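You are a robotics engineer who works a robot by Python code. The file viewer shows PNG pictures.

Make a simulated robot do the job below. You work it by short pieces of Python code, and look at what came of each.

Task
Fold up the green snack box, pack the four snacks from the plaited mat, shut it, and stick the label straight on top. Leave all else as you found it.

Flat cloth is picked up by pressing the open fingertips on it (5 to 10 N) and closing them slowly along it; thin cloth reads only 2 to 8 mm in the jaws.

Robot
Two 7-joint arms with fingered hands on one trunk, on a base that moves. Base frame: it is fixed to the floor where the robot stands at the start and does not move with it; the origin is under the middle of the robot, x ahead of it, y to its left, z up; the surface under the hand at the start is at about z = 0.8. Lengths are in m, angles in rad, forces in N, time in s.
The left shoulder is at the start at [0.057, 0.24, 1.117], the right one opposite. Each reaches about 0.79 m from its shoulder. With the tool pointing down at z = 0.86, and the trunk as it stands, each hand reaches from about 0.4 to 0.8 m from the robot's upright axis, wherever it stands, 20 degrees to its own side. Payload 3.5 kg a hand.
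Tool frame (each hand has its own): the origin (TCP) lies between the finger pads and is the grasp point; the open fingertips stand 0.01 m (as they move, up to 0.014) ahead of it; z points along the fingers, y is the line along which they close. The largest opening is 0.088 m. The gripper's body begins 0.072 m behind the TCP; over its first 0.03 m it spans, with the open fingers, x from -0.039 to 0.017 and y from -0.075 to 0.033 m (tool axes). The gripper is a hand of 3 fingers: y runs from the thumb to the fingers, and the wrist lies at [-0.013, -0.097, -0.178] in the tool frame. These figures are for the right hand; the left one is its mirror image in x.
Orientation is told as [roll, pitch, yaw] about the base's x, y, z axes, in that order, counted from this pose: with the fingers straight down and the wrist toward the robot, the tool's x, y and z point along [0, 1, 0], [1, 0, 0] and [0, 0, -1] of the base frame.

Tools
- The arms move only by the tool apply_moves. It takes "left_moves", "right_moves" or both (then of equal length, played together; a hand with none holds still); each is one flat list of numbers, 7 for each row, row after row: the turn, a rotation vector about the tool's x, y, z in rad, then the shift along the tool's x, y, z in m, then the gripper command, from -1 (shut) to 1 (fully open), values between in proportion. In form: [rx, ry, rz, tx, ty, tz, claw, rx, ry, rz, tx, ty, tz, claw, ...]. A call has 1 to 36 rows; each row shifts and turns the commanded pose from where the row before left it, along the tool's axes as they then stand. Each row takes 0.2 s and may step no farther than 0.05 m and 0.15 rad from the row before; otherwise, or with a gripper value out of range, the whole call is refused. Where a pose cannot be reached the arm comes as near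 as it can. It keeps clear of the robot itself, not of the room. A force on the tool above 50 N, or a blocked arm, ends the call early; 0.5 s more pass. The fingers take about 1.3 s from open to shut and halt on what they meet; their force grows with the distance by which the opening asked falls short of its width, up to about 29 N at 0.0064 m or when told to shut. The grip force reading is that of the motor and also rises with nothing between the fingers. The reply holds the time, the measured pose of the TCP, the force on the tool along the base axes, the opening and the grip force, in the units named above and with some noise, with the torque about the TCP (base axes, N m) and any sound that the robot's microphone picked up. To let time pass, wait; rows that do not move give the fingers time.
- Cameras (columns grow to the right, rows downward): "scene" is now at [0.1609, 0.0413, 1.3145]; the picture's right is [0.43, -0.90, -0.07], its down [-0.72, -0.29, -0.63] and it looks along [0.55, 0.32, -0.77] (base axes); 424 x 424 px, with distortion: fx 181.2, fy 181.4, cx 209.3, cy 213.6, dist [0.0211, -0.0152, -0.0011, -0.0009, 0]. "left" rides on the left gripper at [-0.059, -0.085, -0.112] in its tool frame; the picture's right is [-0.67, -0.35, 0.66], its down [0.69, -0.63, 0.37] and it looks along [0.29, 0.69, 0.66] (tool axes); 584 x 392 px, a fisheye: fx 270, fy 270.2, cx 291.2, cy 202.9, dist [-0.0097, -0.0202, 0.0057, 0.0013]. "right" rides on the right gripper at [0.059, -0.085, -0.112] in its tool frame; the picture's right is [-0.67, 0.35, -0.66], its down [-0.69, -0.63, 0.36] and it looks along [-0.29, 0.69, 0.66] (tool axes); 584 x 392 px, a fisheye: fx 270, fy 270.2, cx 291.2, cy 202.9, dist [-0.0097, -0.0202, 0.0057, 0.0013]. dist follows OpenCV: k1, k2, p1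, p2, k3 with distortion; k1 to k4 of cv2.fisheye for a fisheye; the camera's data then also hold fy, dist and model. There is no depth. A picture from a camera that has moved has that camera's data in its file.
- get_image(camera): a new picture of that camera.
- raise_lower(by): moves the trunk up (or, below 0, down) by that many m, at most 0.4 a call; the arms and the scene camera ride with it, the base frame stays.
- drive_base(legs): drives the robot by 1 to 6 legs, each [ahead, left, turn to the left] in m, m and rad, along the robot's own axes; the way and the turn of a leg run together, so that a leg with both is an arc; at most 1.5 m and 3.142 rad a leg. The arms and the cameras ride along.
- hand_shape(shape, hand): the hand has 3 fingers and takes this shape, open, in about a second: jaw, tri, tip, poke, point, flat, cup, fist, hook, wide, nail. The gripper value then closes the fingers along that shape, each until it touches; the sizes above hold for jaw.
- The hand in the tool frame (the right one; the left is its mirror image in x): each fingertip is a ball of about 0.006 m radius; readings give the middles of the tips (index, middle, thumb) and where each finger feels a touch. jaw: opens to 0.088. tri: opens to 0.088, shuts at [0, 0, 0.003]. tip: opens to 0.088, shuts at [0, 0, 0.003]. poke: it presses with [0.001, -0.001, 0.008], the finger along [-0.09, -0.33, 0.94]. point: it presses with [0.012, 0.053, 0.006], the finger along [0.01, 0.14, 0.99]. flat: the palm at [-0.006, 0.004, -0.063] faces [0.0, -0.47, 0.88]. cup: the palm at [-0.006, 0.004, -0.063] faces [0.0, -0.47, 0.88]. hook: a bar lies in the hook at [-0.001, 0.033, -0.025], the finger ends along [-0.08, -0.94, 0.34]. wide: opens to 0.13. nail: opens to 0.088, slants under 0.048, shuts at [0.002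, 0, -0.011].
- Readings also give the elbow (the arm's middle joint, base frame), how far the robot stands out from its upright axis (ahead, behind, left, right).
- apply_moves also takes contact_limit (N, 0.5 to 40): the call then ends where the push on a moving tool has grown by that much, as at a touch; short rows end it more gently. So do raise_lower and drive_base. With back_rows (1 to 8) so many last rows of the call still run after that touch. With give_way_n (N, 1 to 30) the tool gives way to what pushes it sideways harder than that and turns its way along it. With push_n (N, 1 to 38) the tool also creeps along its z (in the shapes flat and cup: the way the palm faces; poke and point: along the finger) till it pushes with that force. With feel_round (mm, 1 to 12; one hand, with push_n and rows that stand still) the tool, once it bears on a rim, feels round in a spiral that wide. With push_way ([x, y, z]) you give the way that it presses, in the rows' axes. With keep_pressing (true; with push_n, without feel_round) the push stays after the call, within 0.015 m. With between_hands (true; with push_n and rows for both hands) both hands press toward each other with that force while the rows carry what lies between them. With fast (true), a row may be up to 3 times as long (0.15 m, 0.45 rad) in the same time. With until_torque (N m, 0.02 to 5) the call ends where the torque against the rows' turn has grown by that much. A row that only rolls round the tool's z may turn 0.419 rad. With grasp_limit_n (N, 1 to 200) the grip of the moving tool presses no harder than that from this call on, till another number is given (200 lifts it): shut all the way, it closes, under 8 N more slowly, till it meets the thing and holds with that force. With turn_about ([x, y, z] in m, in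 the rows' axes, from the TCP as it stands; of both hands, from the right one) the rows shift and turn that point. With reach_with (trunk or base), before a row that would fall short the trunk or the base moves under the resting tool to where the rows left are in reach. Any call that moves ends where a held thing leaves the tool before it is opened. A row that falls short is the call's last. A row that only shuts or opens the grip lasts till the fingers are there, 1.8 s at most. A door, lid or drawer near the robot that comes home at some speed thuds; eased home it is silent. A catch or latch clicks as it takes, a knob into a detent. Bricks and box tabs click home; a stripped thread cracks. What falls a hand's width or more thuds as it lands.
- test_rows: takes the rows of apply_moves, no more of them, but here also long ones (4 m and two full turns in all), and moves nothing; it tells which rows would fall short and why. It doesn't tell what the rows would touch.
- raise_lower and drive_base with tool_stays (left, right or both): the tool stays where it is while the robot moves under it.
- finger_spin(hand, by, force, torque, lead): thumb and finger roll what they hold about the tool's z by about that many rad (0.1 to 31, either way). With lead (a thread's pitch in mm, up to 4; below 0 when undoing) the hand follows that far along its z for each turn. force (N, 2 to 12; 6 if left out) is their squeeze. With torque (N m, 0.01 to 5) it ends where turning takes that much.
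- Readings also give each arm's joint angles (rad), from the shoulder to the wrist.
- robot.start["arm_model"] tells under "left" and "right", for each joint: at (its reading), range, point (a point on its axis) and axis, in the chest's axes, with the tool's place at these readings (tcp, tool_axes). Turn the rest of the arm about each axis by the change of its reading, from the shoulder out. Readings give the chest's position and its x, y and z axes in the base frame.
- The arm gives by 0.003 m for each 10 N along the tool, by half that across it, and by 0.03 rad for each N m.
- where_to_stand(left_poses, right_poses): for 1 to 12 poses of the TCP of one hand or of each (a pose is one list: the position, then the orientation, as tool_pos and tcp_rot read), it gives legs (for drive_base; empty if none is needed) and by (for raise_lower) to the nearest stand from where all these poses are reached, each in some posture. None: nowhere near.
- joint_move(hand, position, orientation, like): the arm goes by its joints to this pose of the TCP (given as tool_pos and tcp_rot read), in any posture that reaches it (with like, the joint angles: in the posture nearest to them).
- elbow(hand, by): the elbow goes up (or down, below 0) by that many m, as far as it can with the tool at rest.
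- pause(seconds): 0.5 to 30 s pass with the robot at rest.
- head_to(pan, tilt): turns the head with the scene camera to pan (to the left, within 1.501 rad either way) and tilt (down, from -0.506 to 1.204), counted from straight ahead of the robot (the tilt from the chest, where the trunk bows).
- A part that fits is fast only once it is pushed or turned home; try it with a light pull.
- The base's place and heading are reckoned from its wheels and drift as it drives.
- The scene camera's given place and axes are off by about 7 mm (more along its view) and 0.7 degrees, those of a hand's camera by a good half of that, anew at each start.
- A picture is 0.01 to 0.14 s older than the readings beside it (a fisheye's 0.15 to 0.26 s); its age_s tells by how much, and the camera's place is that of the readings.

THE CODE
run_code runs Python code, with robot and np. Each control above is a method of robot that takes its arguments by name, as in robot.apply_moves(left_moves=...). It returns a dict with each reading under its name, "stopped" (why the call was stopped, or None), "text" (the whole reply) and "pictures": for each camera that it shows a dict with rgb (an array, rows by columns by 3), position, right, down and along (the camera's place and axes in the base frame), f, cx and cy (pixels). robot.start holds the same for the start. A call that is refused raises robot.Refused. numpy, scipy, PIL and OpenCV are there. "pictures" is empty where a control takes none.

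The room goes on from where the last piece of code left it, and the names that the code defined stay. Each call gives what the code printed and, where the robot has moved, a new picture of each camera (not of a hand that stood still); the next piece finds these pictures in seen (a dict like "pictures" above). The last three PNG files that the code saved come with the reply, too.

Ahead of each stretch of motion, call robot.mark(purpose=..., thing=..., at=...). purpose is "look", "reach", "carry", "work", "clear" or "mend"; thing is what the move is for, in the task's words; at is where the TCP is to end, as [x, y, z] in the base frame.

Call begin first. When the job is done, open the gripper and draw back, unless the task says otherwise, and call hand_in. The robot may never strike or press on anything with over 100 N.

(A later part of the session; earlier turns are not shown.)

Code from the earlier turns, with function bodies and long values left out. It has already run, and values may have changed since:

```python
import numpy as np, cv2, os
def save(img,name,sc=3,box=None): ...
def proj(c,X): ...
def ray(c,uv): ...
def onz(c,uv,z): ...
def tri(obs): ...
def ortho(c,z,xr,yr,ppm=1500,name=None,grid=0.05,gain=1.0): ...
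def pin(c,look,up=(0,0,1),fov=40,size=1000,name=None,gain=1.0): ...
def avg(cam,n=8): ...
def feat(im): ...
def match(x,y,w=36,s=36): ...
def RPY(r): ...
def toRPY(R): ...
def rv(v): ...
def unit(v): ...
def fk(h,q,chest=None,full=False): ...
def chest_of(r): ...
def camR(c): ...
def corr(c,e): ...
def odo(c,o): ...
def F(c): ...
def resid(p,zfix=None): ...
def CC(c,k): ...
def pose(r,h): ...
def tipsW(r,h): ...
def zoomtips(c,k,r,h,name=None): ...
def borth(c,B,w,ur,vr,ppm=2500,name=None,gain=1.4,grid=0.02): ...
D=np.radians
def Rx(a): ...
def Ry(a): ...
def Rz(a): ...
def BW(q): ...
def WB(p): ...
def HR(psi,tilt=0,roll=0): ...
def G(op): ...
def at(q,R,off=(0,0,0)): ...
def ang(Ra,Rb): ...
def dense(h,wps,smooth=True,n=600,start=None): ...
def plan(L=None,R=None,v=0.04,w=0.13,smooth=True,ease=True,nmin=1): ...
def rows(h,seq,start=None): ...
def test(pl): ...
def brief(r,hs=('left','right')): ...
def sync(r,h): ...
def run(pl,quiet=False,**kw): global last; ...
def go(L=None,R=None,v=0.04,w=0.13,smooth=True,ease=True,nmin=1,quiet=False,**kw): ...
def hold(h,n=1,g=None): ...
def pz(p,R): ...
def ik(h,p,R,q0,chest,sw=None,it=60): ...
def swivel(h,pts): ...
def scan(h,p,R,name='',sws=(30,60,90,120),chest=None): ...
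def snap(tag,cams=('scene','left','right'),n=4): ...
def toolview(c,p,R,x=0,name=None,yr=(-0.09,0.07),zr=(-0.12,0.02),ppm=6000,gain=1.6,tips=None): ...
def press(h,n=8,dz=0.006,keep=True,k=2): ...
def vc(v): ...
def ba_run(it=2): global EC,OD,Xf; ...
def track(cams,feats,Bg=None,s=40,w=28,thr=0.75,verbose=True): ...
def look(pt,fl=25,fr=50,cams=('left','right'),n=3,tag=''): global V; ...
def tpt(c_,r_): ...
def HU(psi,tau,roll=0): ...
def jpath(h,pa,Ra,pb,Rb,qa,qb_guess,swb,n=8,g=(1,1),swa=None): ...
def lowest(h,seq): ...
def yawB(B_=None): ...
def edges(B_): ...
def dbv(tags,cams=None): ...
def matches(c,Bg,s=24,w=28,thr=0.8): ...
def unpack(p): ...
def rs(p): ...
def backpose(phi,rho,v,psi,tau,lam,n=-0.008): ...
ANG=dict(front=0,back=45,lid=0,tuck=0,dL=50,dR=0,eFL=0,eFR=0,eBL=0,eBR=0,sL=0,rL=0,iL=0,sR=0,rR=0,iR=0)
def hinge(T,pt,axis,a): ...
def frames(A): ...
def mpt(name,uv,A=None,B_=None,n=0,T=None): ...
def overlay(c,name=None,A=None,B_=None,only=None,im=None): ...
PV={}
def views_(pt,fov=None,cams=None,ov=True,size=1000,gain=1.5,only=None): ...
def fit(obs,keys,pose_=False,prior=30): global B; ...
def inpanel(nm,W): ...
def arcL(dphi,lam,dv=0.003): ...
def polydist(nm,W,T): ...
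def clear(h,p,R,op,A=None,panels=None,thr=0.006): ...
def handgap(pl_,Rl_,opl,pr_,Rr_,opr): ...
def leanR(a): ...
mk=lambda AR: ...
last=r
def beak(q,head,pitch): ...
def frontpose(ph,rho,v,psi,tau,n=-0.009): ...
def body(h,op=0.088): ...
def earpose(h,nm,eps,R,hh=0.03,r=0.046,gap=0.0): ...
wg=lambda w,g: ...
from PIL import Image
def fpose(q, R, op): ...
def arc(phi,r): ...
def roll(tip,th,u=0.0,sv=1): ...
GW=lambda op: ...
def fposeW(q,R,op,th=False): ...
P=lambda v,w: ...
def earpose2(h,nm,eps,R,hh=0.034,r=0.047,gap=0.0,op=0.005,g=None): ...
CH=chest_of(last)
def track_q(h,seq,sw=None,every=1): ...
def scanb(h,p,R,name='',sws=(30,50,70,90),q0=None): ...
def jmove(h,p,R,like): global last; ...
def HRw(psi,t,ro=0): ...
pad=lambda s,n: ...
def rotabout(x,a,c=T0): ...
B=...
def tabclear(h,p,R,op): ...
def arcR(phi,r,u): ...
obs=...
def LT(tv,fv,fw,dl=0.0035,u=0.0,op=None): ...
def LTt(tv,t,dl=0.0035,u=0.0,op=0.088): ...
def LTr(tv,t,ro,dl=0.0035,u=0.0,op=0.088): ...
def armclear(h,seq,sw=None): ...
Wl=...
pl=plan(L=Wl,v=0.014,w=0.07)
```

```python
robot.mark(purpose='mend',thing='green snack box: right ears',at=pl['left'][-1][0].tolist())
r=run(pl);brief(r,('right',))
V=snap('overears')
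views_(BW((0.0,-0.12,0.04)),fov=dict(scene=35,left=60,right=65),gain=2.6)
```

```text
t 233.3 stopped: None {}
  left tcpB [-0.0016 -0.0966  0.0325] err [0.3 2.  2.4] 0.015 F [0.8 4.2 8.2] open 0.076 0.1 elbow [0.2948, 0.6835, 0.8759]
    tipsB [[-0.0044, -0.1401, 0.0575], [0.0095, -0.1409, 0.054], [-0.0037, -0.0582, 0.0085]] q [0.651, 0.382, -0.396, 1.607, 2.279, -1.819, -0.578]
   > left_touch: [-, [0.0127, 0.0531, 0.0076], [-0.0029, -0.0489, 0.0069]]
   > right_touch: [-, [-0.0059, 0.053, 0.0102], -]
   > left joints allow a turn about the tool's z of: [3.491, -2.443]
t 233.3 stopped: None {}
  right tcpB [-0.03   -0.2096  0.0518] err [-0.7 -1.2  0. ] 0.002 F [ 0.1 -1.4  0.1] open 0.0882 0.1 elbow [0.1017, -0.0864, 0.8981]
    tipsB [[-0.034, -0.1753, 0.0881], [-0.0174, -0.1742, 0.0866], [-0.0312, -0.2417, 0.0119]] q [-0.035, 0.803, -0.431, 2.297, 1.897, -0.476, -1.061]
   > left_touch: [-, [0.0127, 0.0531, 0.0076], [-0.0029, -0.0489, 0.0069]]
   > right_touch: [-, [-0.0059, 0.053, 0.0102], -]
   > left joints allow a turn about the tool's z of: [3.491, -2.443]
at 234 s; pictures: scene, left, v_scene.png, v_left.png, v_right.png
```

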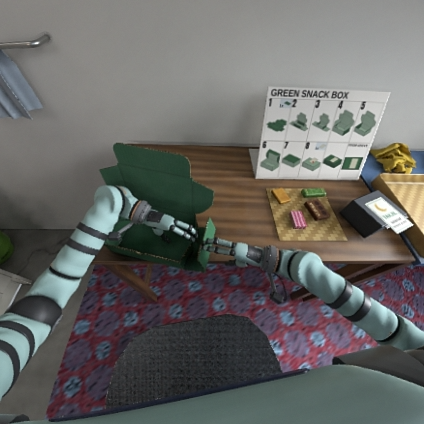

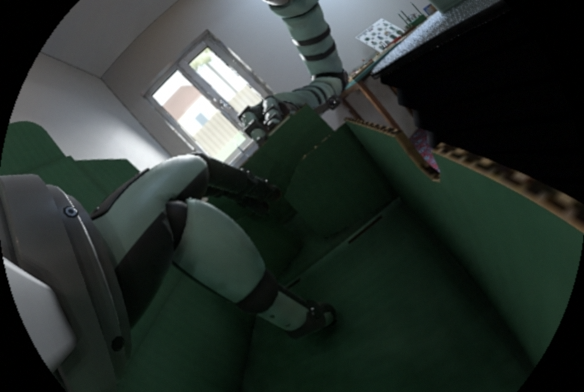

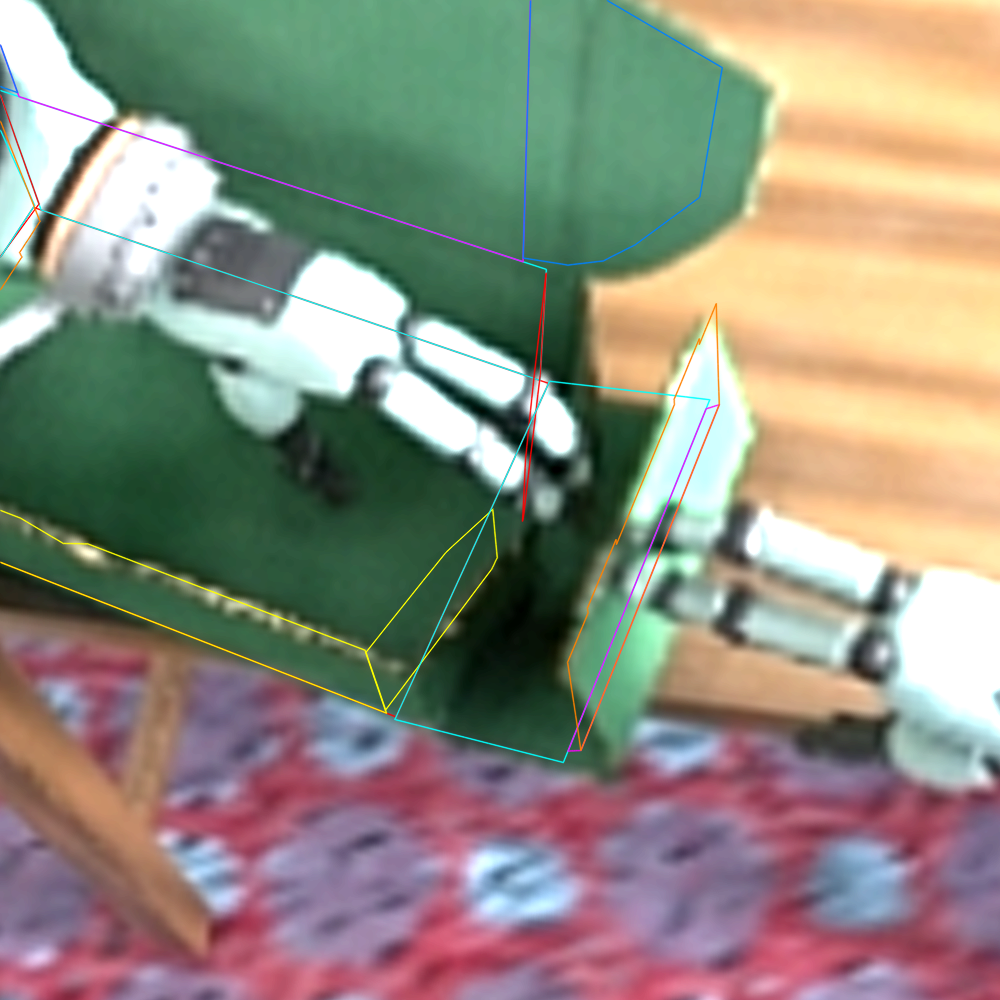

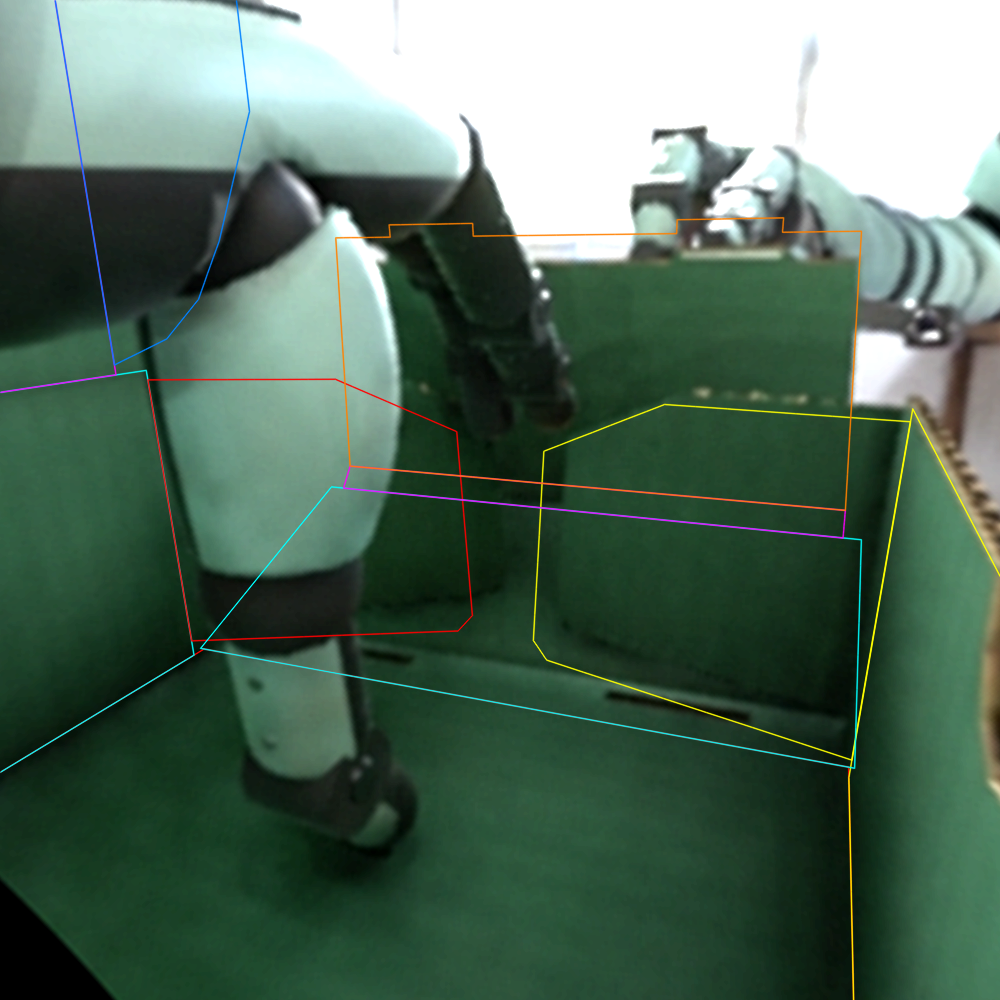

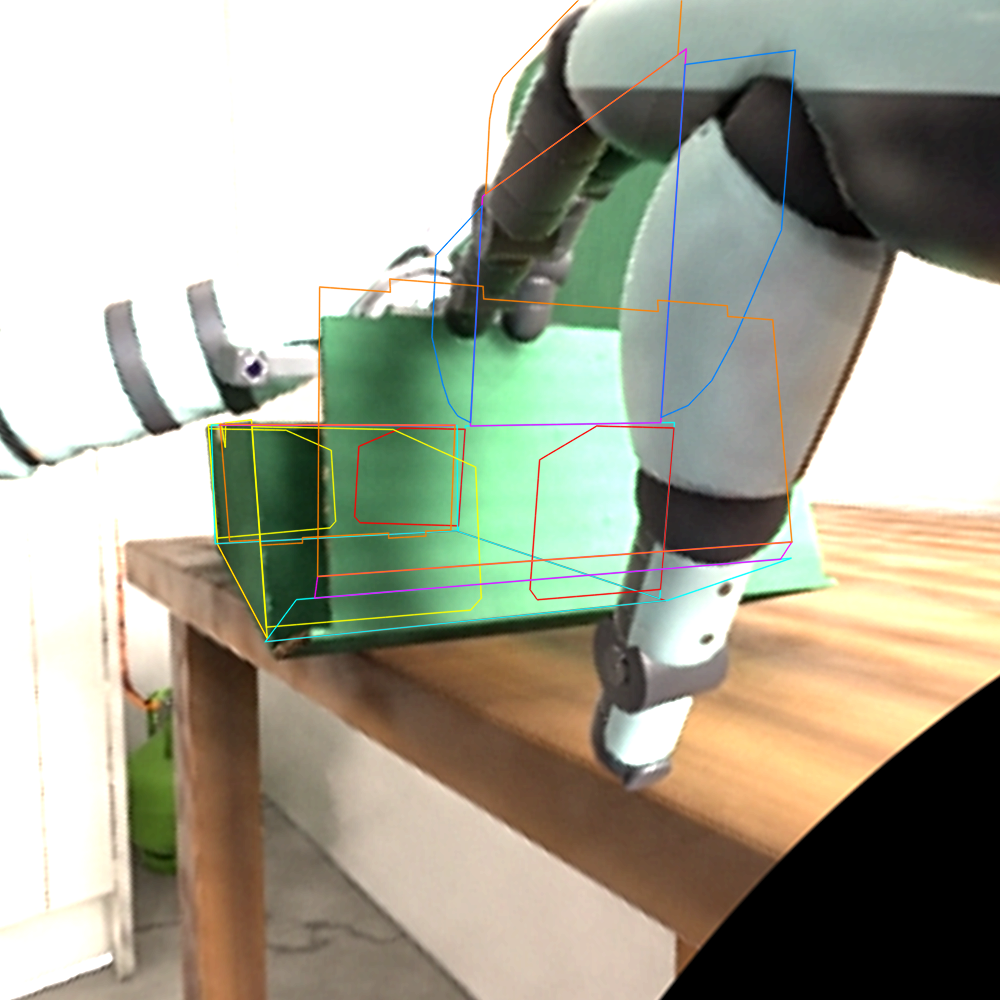

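```python
obs=[('left','base',(-0.022,-0.103),(606,695)),('left','base',(-0.051,-0.103),(750,718)),('left','base',(0.022,-0.103),(412,659)),('left','iR',(-0.064,-0.2455),(857,262)),('left','eFR',(-0.1305,-0.147),(690,392)),('left','eFR',(-0.0735,-0.168),(565,625)),('left','eBR',(0.0735,-0.168),(497,590)),
('right','iR',(-0.064,-0.2455),(322,317)),('right','sR',(-0.071,-0.175),(310,636)),('right','sR',(0.071,-0.175),(835,584)),('right','base',(-0.071,-0.11),(280,656)),
('scene','back',(0.135,-0.098),(568,275)),('scene','sR',(-0.071,-0.175),(615,782)),('scene','front',(-0.135,-0.1065),(405,668)),('scene','iR',(0.064,-0.2455),(712,325))]
fit(obs,['sR','rR','iR','eFR','eBR','front','back'],pose_=True,prior=12)
print(WB(tipsW(last,'left')),WB(tipsW(last,'right')),inpanel('iR',tipsW(last,'right')),inpanel('eBR',tipsW(last,'left')),inpanel('eFR',tipsW(last,'left')));edges(B)
views_(BW((0.0,-0.12,0.04)),fov=dict(scene=35,left=50,right=65),gain=3.2)
views_(BW((0.0,-0.12,0.04)),fov=dict(scene=35,left=50,right=65),gain=4.0,cams=['left'],ov=False);import shutil;shutil.copy('v_left.png','a.png')
views_(BW((0.0,-0.12,0.04)),fov=dict(scene=35,left=50,right=65),gain=3.2,cams=['left','scene'])
```

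```text
{'sR': np.float64(18.7), 'rR': np.float64(43.3), 'iR': np.float64(49.4), 'eFR': np.float64(78.4), 'eBR': np.float64(67.3), 'front': np.float64(86.3), 'back': np.float64(84.7)} [0.4876 0.4572 0.802 ] -21.29 res mm [1.3 1.4 1.4 1.1 0.9 0.8 2.4 0.9 0.4 1.  2.8 0.1 1.7 2.9 2.6]
[[-0.004  -0.1237  0.0575]
 [ 0.0099 -0.1246  0.054 ]
 [-0.0033 -0.0419  0.0085]] [[-0.0336 -0.159   0.0881]
 [-0.0169 -0.1578  0.0866]
 [-0.0308 -0.2254  0.0119]] [[-0.0336 -0.2447 -0.0074]
 [-0.0169 -0.2437 -0.0058]
 [-0.0308 -0.1495 -0.0415]] [[ 0.1204 -0.186   0.0146]
 [ 0.1182 -0.1733  0.0083]
 [ 0.0717 -0.1497  0.088 ]] [[-0.1231 -0.1781 -0.0028]
 [-0.1187 -0.1917 -0.0009]
 [-0.0742 -0.1592  0.0768]]
left edge v at u=-.07,.07,.175,.22: [np.float64(0.19), np.float64(0.226), np.float64(0.253), np.float64(0.264)]  front edge u at v=.11,.06,0,-.11: [np.float64(-0.1), np.float64(-0.088), np.float64(-0.073), np.float64(-0.046)]
at 234 s; pictures: a.png, v_left.png, v_scene.png
```

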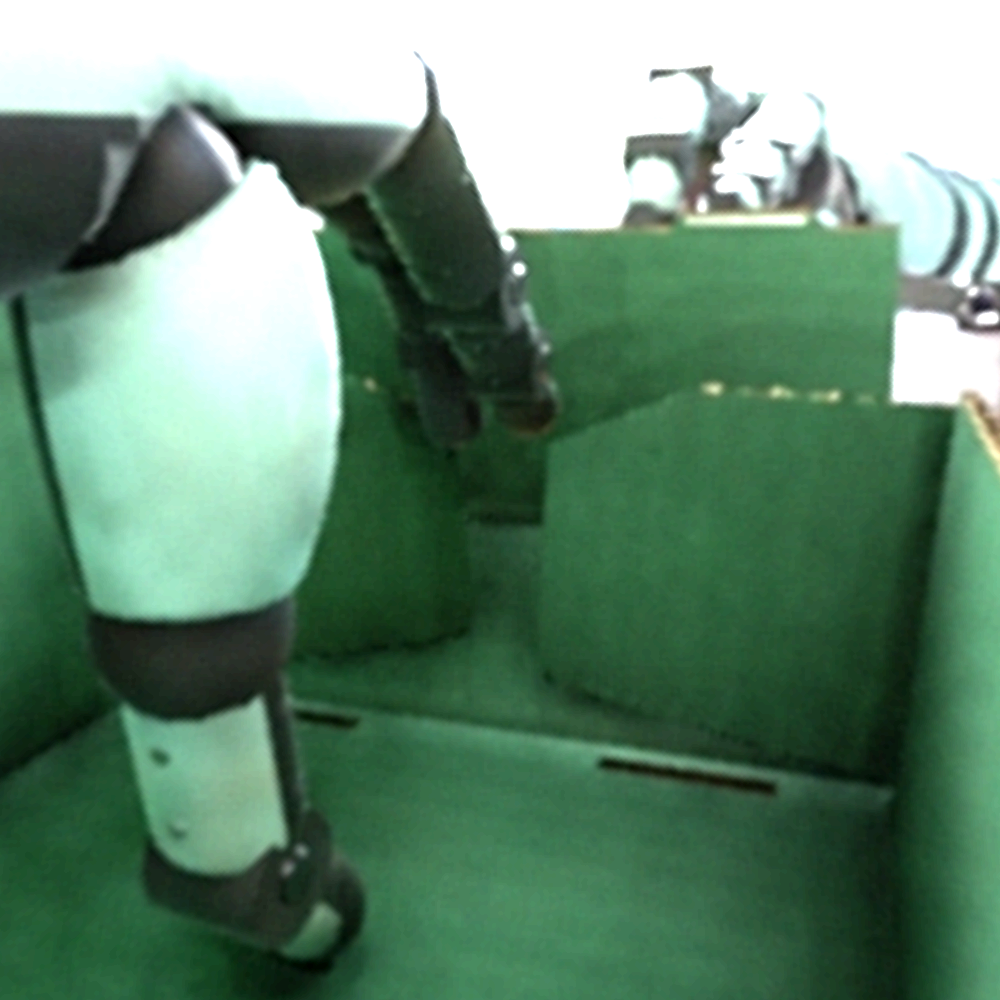

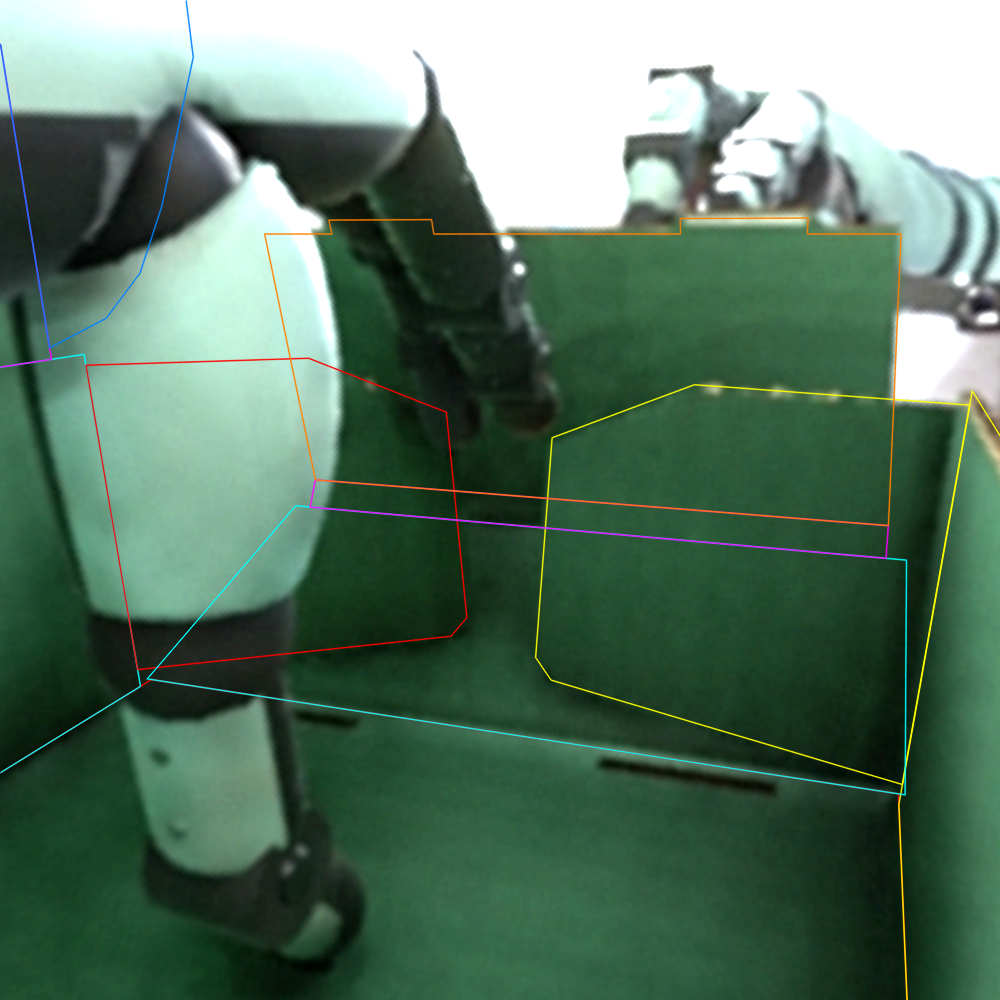

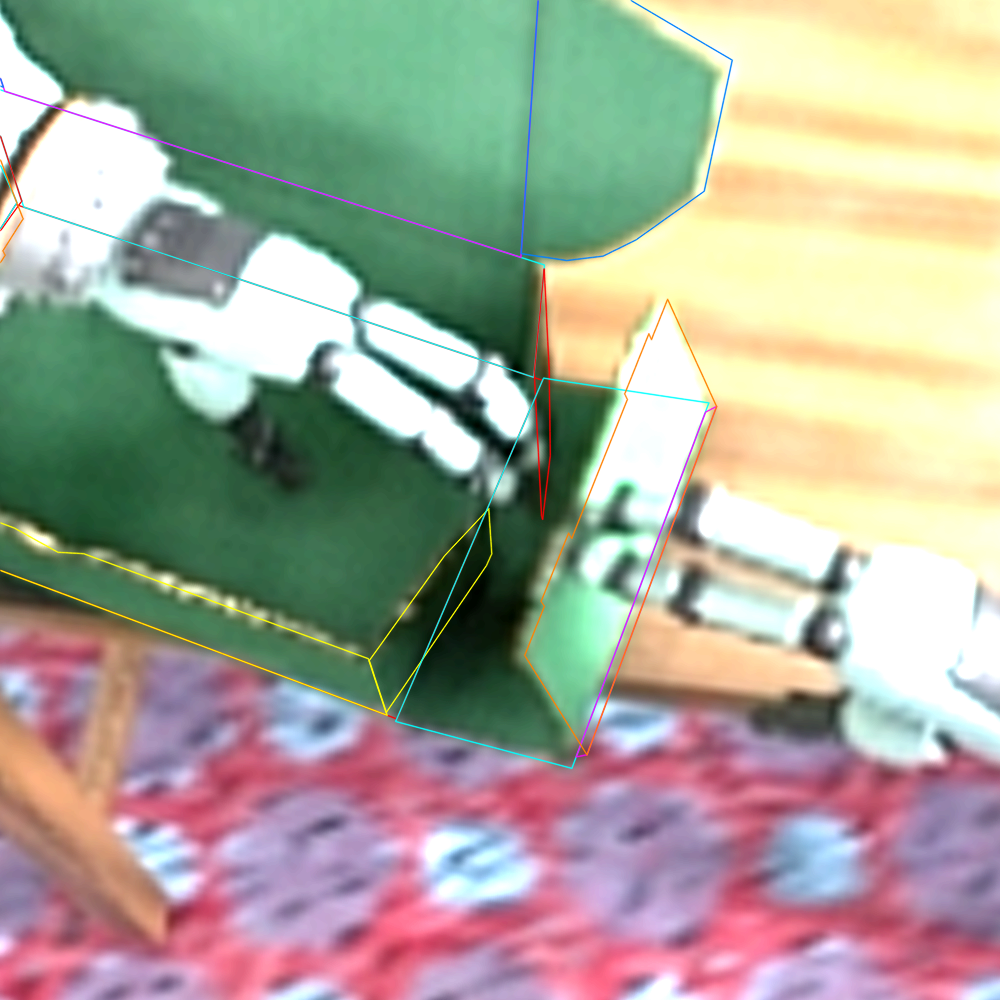

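```python
ANG.update(eBR=70)
Rp=plan(R=[fposeW((-0.028,-0.176,0.075),HR(87,47),0.088),fposeW((-0.028,-0.193,0.065),HR(87,46),0.088),fposeW((-0.028,-0.206,0.056),HR(87,45),0.088)],v=0.012)['right']
def LF(fv,fw,t,op,ro=0,u=0.001):
    R=B[1]@Ry(ro)@B[1].T@HR(-90,t);return (at((u,fv,fw),R,(0,op/2+0.006,0.003)),R,G(op))
Lp=plan(L=[LF(-0.124,0.068,31,0.088,4),LF(-0.146,0.068,29,0.085,3),LF(-0.150,0.052,22,0.08,1),LF(-0.146,0.034,16.5,0.075),LT(-0.062,-0.145,0.030,dl=0.004,u=0.001)],v=0.011,w=0.07)['left']
A=dict(ANG,sR=14,rR=25,iR=25)
for p,R,g in Lp:
    P_,r_=body('left',(g+1)*0.044);Wb=WB(p+P_@R.T);print(np.round(Wb[2],3),np.round(Wb[1],3),round((g+1)*44),clear('left',p,R,(g+1)*0.044,A,['front','back','lid','dR','rL','iL','eFR','eBR','iR','sR'],0.005))
print([tabclear('right',p,R,0.088) for p,R,g in Rp])
pl={'right':pad(Rp,len(Rp)+len(Lp)),'left':hold('left',len(Rp))+Lp}
robot.mark(purpose='mend',thing='green snack box: right ears',at=pl['left'][-1][0].tolist())
r=run(pl)
V=snap('hooked');ANG.update(sR=14,rR=25,iR=25)
views_(BW((0.0,-0.12,0.04)),fov=dict(scene=35,left=55,right=70),gain=3.2)
```

```text
[-0.003 -0.039  0.007] [ 0.01  -0.125  0.057] 88 ['idx/eFR 3', 'mid/eBR 0']
[-0.002 -0.037  0.017] [ 0.01  -0.124  0.067] 88 []
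[-0.002 -0.046  0.021] [ 0.01  -0.133  0.068] 87 []
[-0.002 -0.056  0.022] [ 0.01  -0.142  0.068] 86 []
[-0.001 -0.062  0.023] [ 0.01  -0.148  0.064] 83 []
[ 0.    -0.064  0.021] [ 0.01  -0.15   0.055] 81 []
[ 0.001 -0.063  0.017] [ 0.01  -0.149  0.045] 78 []
[ 0.001 -0.062  0.01 ] [ 0.01  -0.146  0.033] 75 ['iPIP/eFR 4']
[ 0.001 -0.062  0.005] [ 0.01  -0.145  0.028] 74 ['iPIP/eFR 0']
[ 0.001 -0.062  0.002] [ 0.01  -0.145  0.025] 74 ['iPIP/eFR -1']
['thumb 13', 'thumb 13', 'thumb 14', 'thumb 16', 'thumb 19', 'thumb 20', 'thumb 21']
t 239.2 stopped: None {}
  right tcpB [-0.0291 -0.2426  0.0201] err [ 0.8 -0.2 -2. ] 0.003 F [ 0.2  0.3 -0.3] open 0.0883 0.0 elbow [0.0633, -0.0919, 0.9107]
    tipsB [[-0.0329, -0.2059, 0.0539], [-0.0182, -0.206, 0.0531], [-0.0306, -0.2774, -0.0175]] q [-0.185, 0.827, -0.305, 2.253, 2.096, -0.62, -1.218]
  left tcpB [ 0.0011 -0.1046  0.0227] err [-0.6 -1.8  7.1] 0.024 F [ 0.9 -6.  21.1] open 0.0772 0.0 elbow [0.31, 0.6725, 0.8818]
    tipsB [[-0.0037, -0.1474, 0.0305], [0.0098, -0.1465, 0.0315], [0.001, -0.0678, 0.0069]] q [0.721, 0.38, -0.529, 1.733, 2.004, -1.78, -0.449]
   > left_touch: [-, -, [-0.0027, -0.0466, 0.0082]]
   > left joints allow a turn about the tool's z of: [3.665, -1.92]
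   > right joints allow a turn about the tool's z of: [0.349, -2.967]
at 239 s; pictures: scene, right, left, v_scene.png, v_left.png, v_right.png
```

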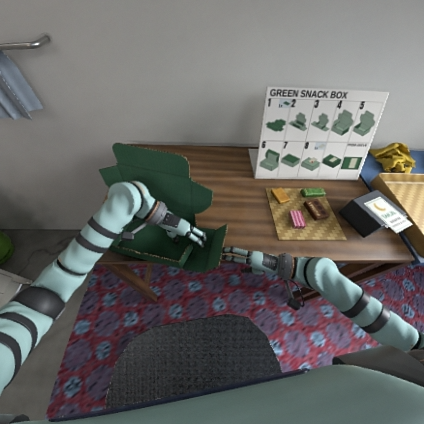

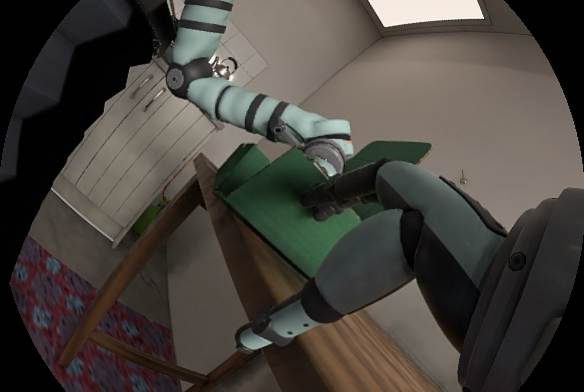

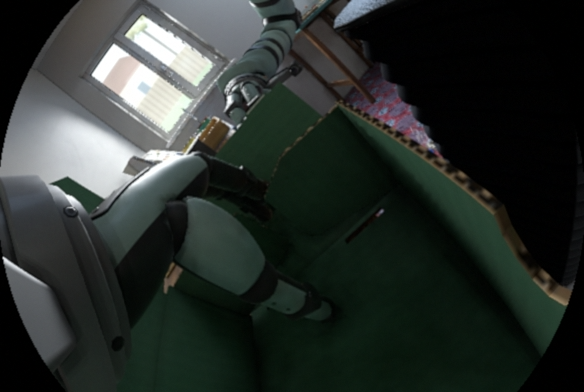

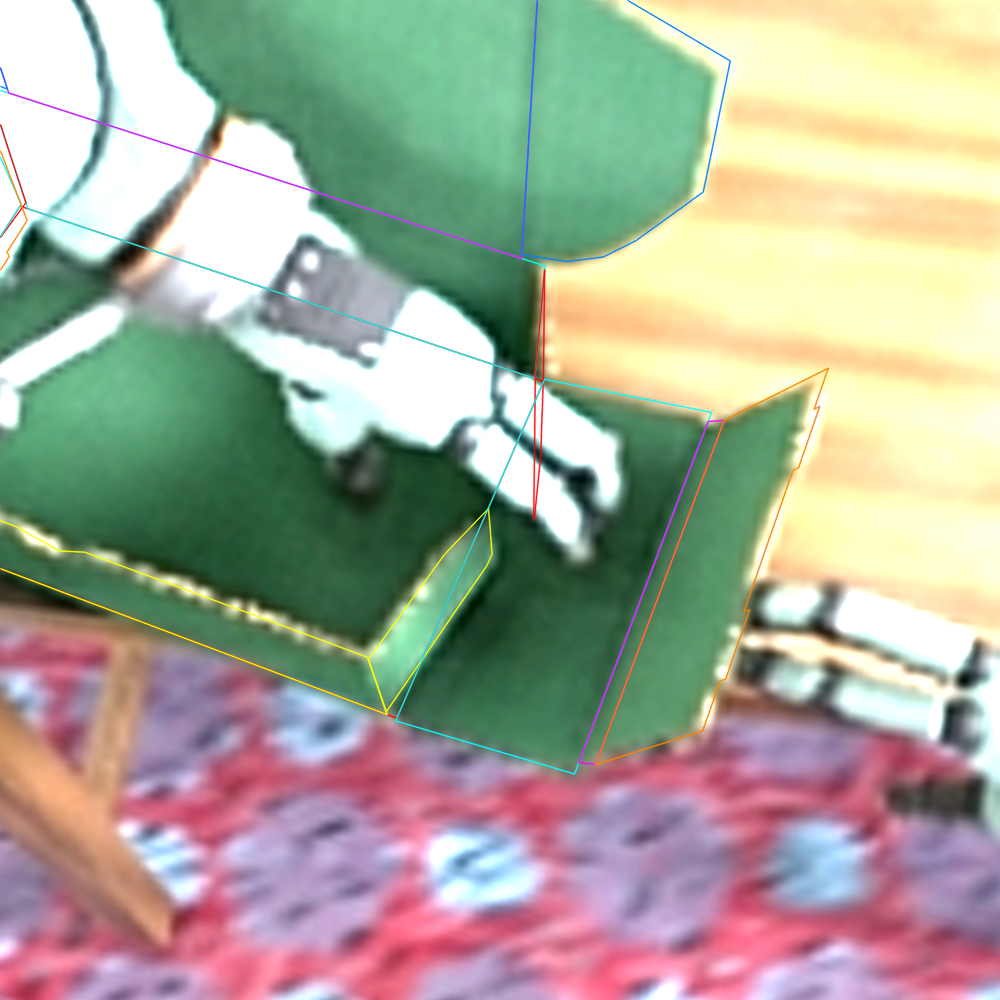

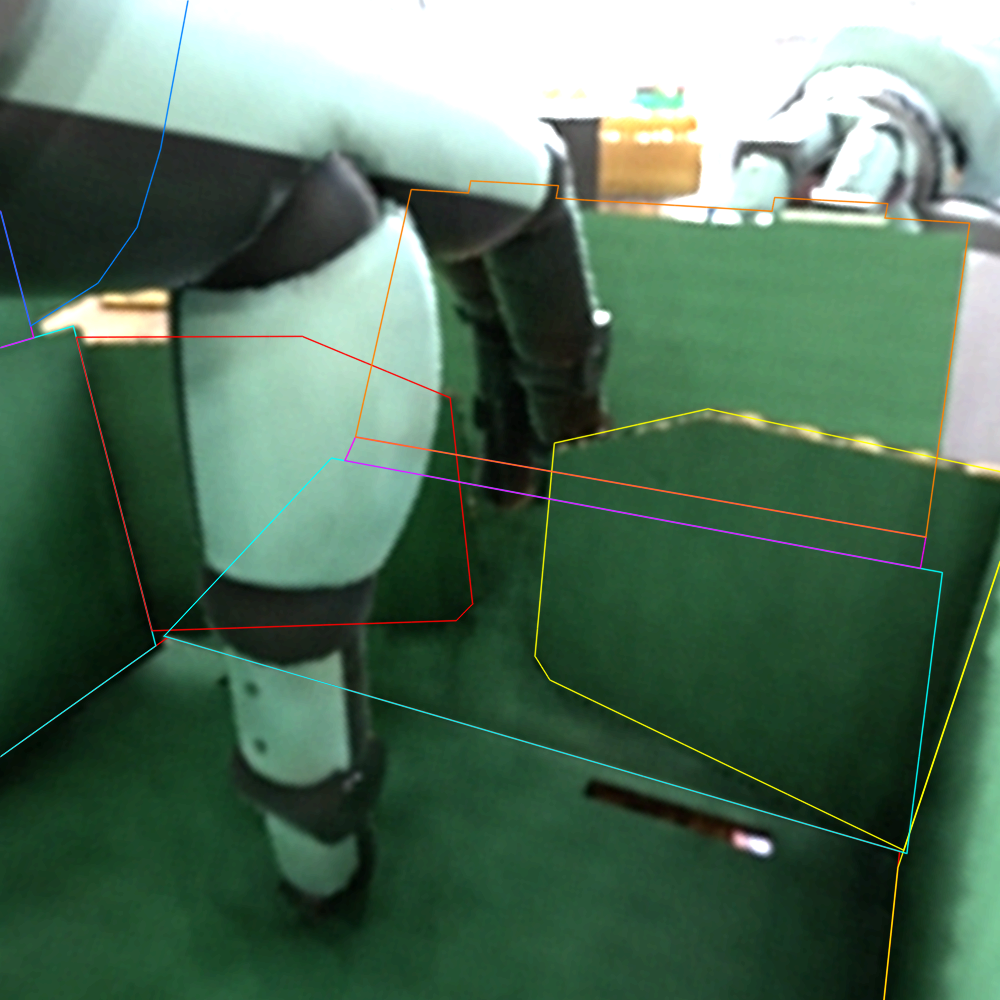

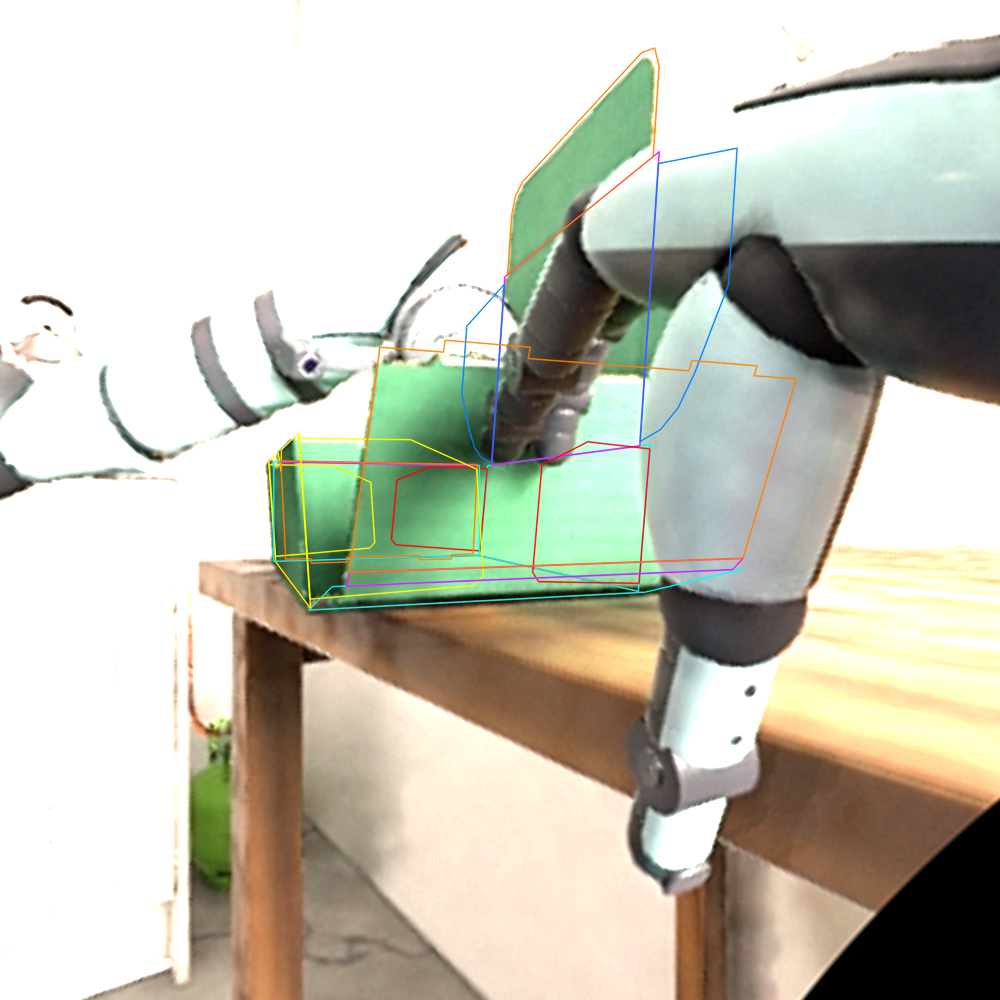

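```python
pl=plan(L=[LT(-0.065,-0.135,0.028,dl=0.002,u=0.0015),LT(-0.065,-0.115,0.027,dl=0.0015,u=0.0015)],v=0.005,w=0.05,ease=False)
print([round((g+1)*44,1) for _,_,g in pl['left']])
robot.mark(purpose='mend',thing='green snack box: right ears',at=pl['left'][-1][0].tolist())
r=run(pl)
V=snap('pulled');ANG.update(eFR=95,eBR=90)
views_(BW((0.0,-0.12,0.04)),fov=dict(scene=35,left=55,right=70),gain=3.2,cams=['scene','left'])
```

```text
[59.2, 51.2, 41.7]
t 240.3 stopped: None {}
  left tcpB [ 0.0028 -0.0862  0.0212] err [2.3 2.4 5. ] 0.02 F [ 1.2  4.2 11.4] open 0.0419 21.1 elbow [0.3019, 0.6797, 0.8768]
    tipsB [[-0.0023, -0.1122, 0.0276], [0.0119, -0.115, 0.0293], [0.0019, -0.0631, 0.0102]] q [0.667, 0.379, -0.442, 1.677, 2.108, -1.801, -0.56]
   > left_touch: [[-0.0113, 0.0317, -0.011], -, [-0.0039, -0.0284, 0.009]]
   > right_touch: [-, [-0.0092, 0.0622, -0.0082], -]
   > left joints allow a turn about the tool's z of: [3.491, -2.094]
at 242 s; pictures: scene, left, v_scene.png, v_left.png
```

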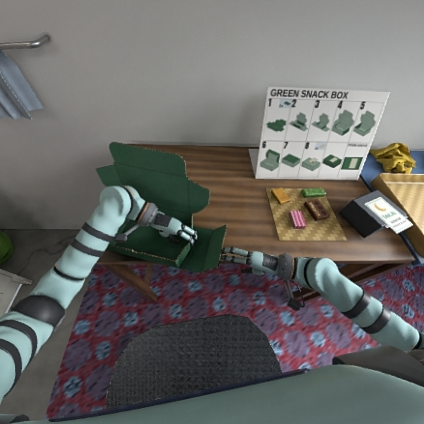

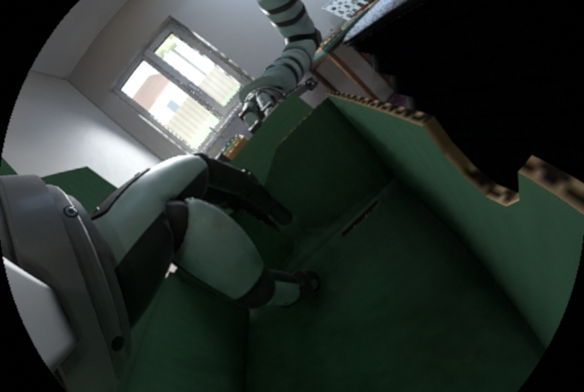

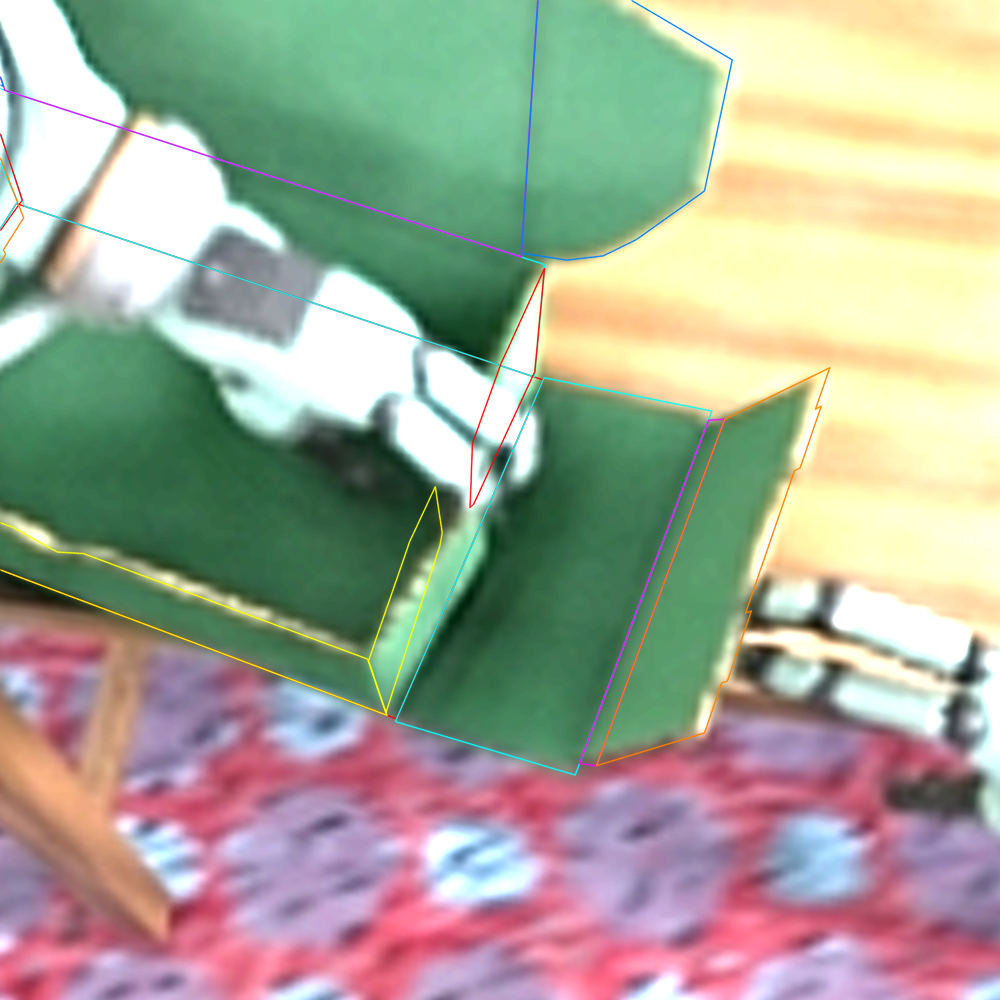

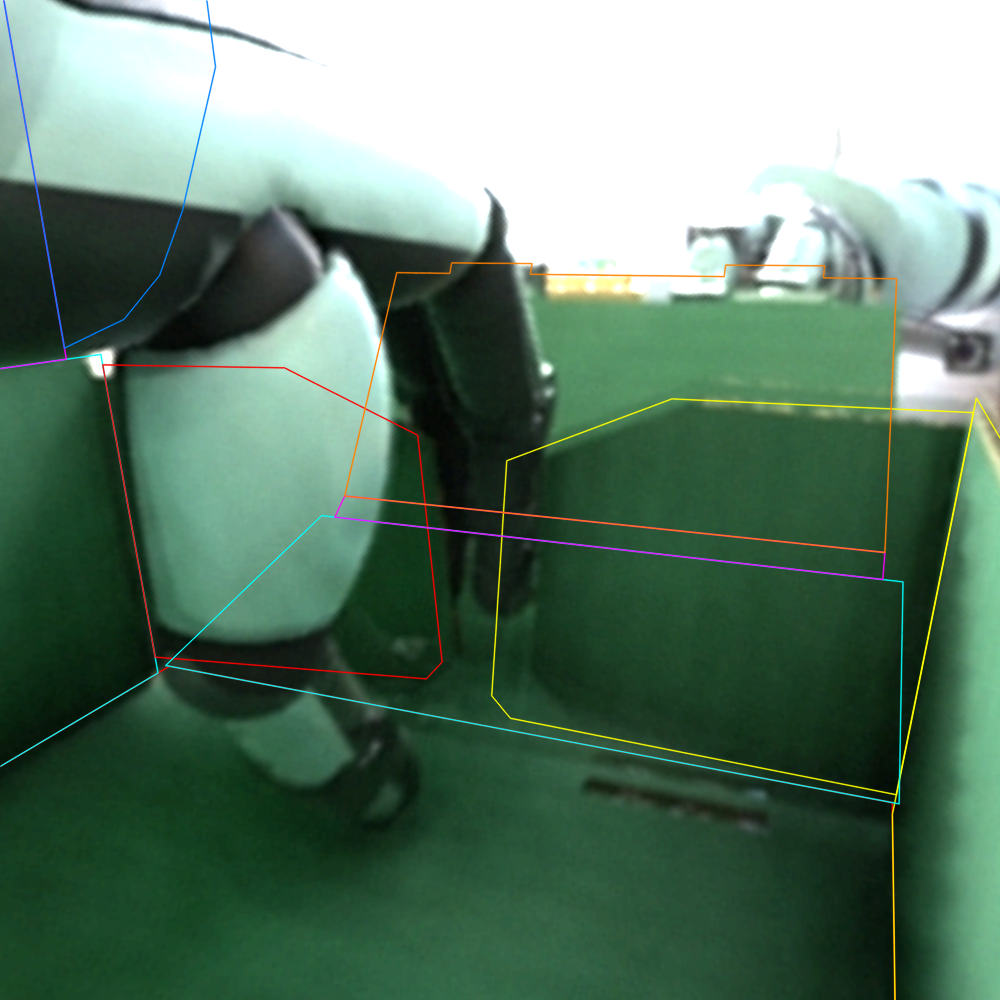

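```python
r=robot.pause(seconds=0.5);last=r;brief(r,('left',))
V=snap('pulled2');ANG.update(eFR=82,eBR=89)
views_(BW((0.0,-0.12,0.04)),fov=dict(scene=30,left=55,right=70),gain=3.5,cams=['scene','left'])
Image.fromarray(PV['left']['rgb']).save('a.png')
```

```text
t 242.0 stopped: None {}
  left tcpB [ 0.0016 -0.092   0.0202] err [-0.9 -2.6  4. ] 0.008 F [ 0.1 -3.7 14.5] open 0.0427 0.0 elbow [0.3, 0.6774, 0.8765]
    tipsB [[-0.0034, -0.1175, 0.0281], [0.0122, -0.1176, 0.0282], [0.0017, -0.07, 0.0079]] q [0.661, 0.37, -0.44, 1.674, 2.112, -1.798, -0.569]
   > left_mean force: [-1.31, -3.42, 13.43]
   > left_touch: [-, -, [-0.0034, -0.0275, 0.009]]
   > right_mean force: [-0.12, 0.17, 0.25]
at 242 s; pictures: scene, v_scene.png, v_left.png, a.png
```

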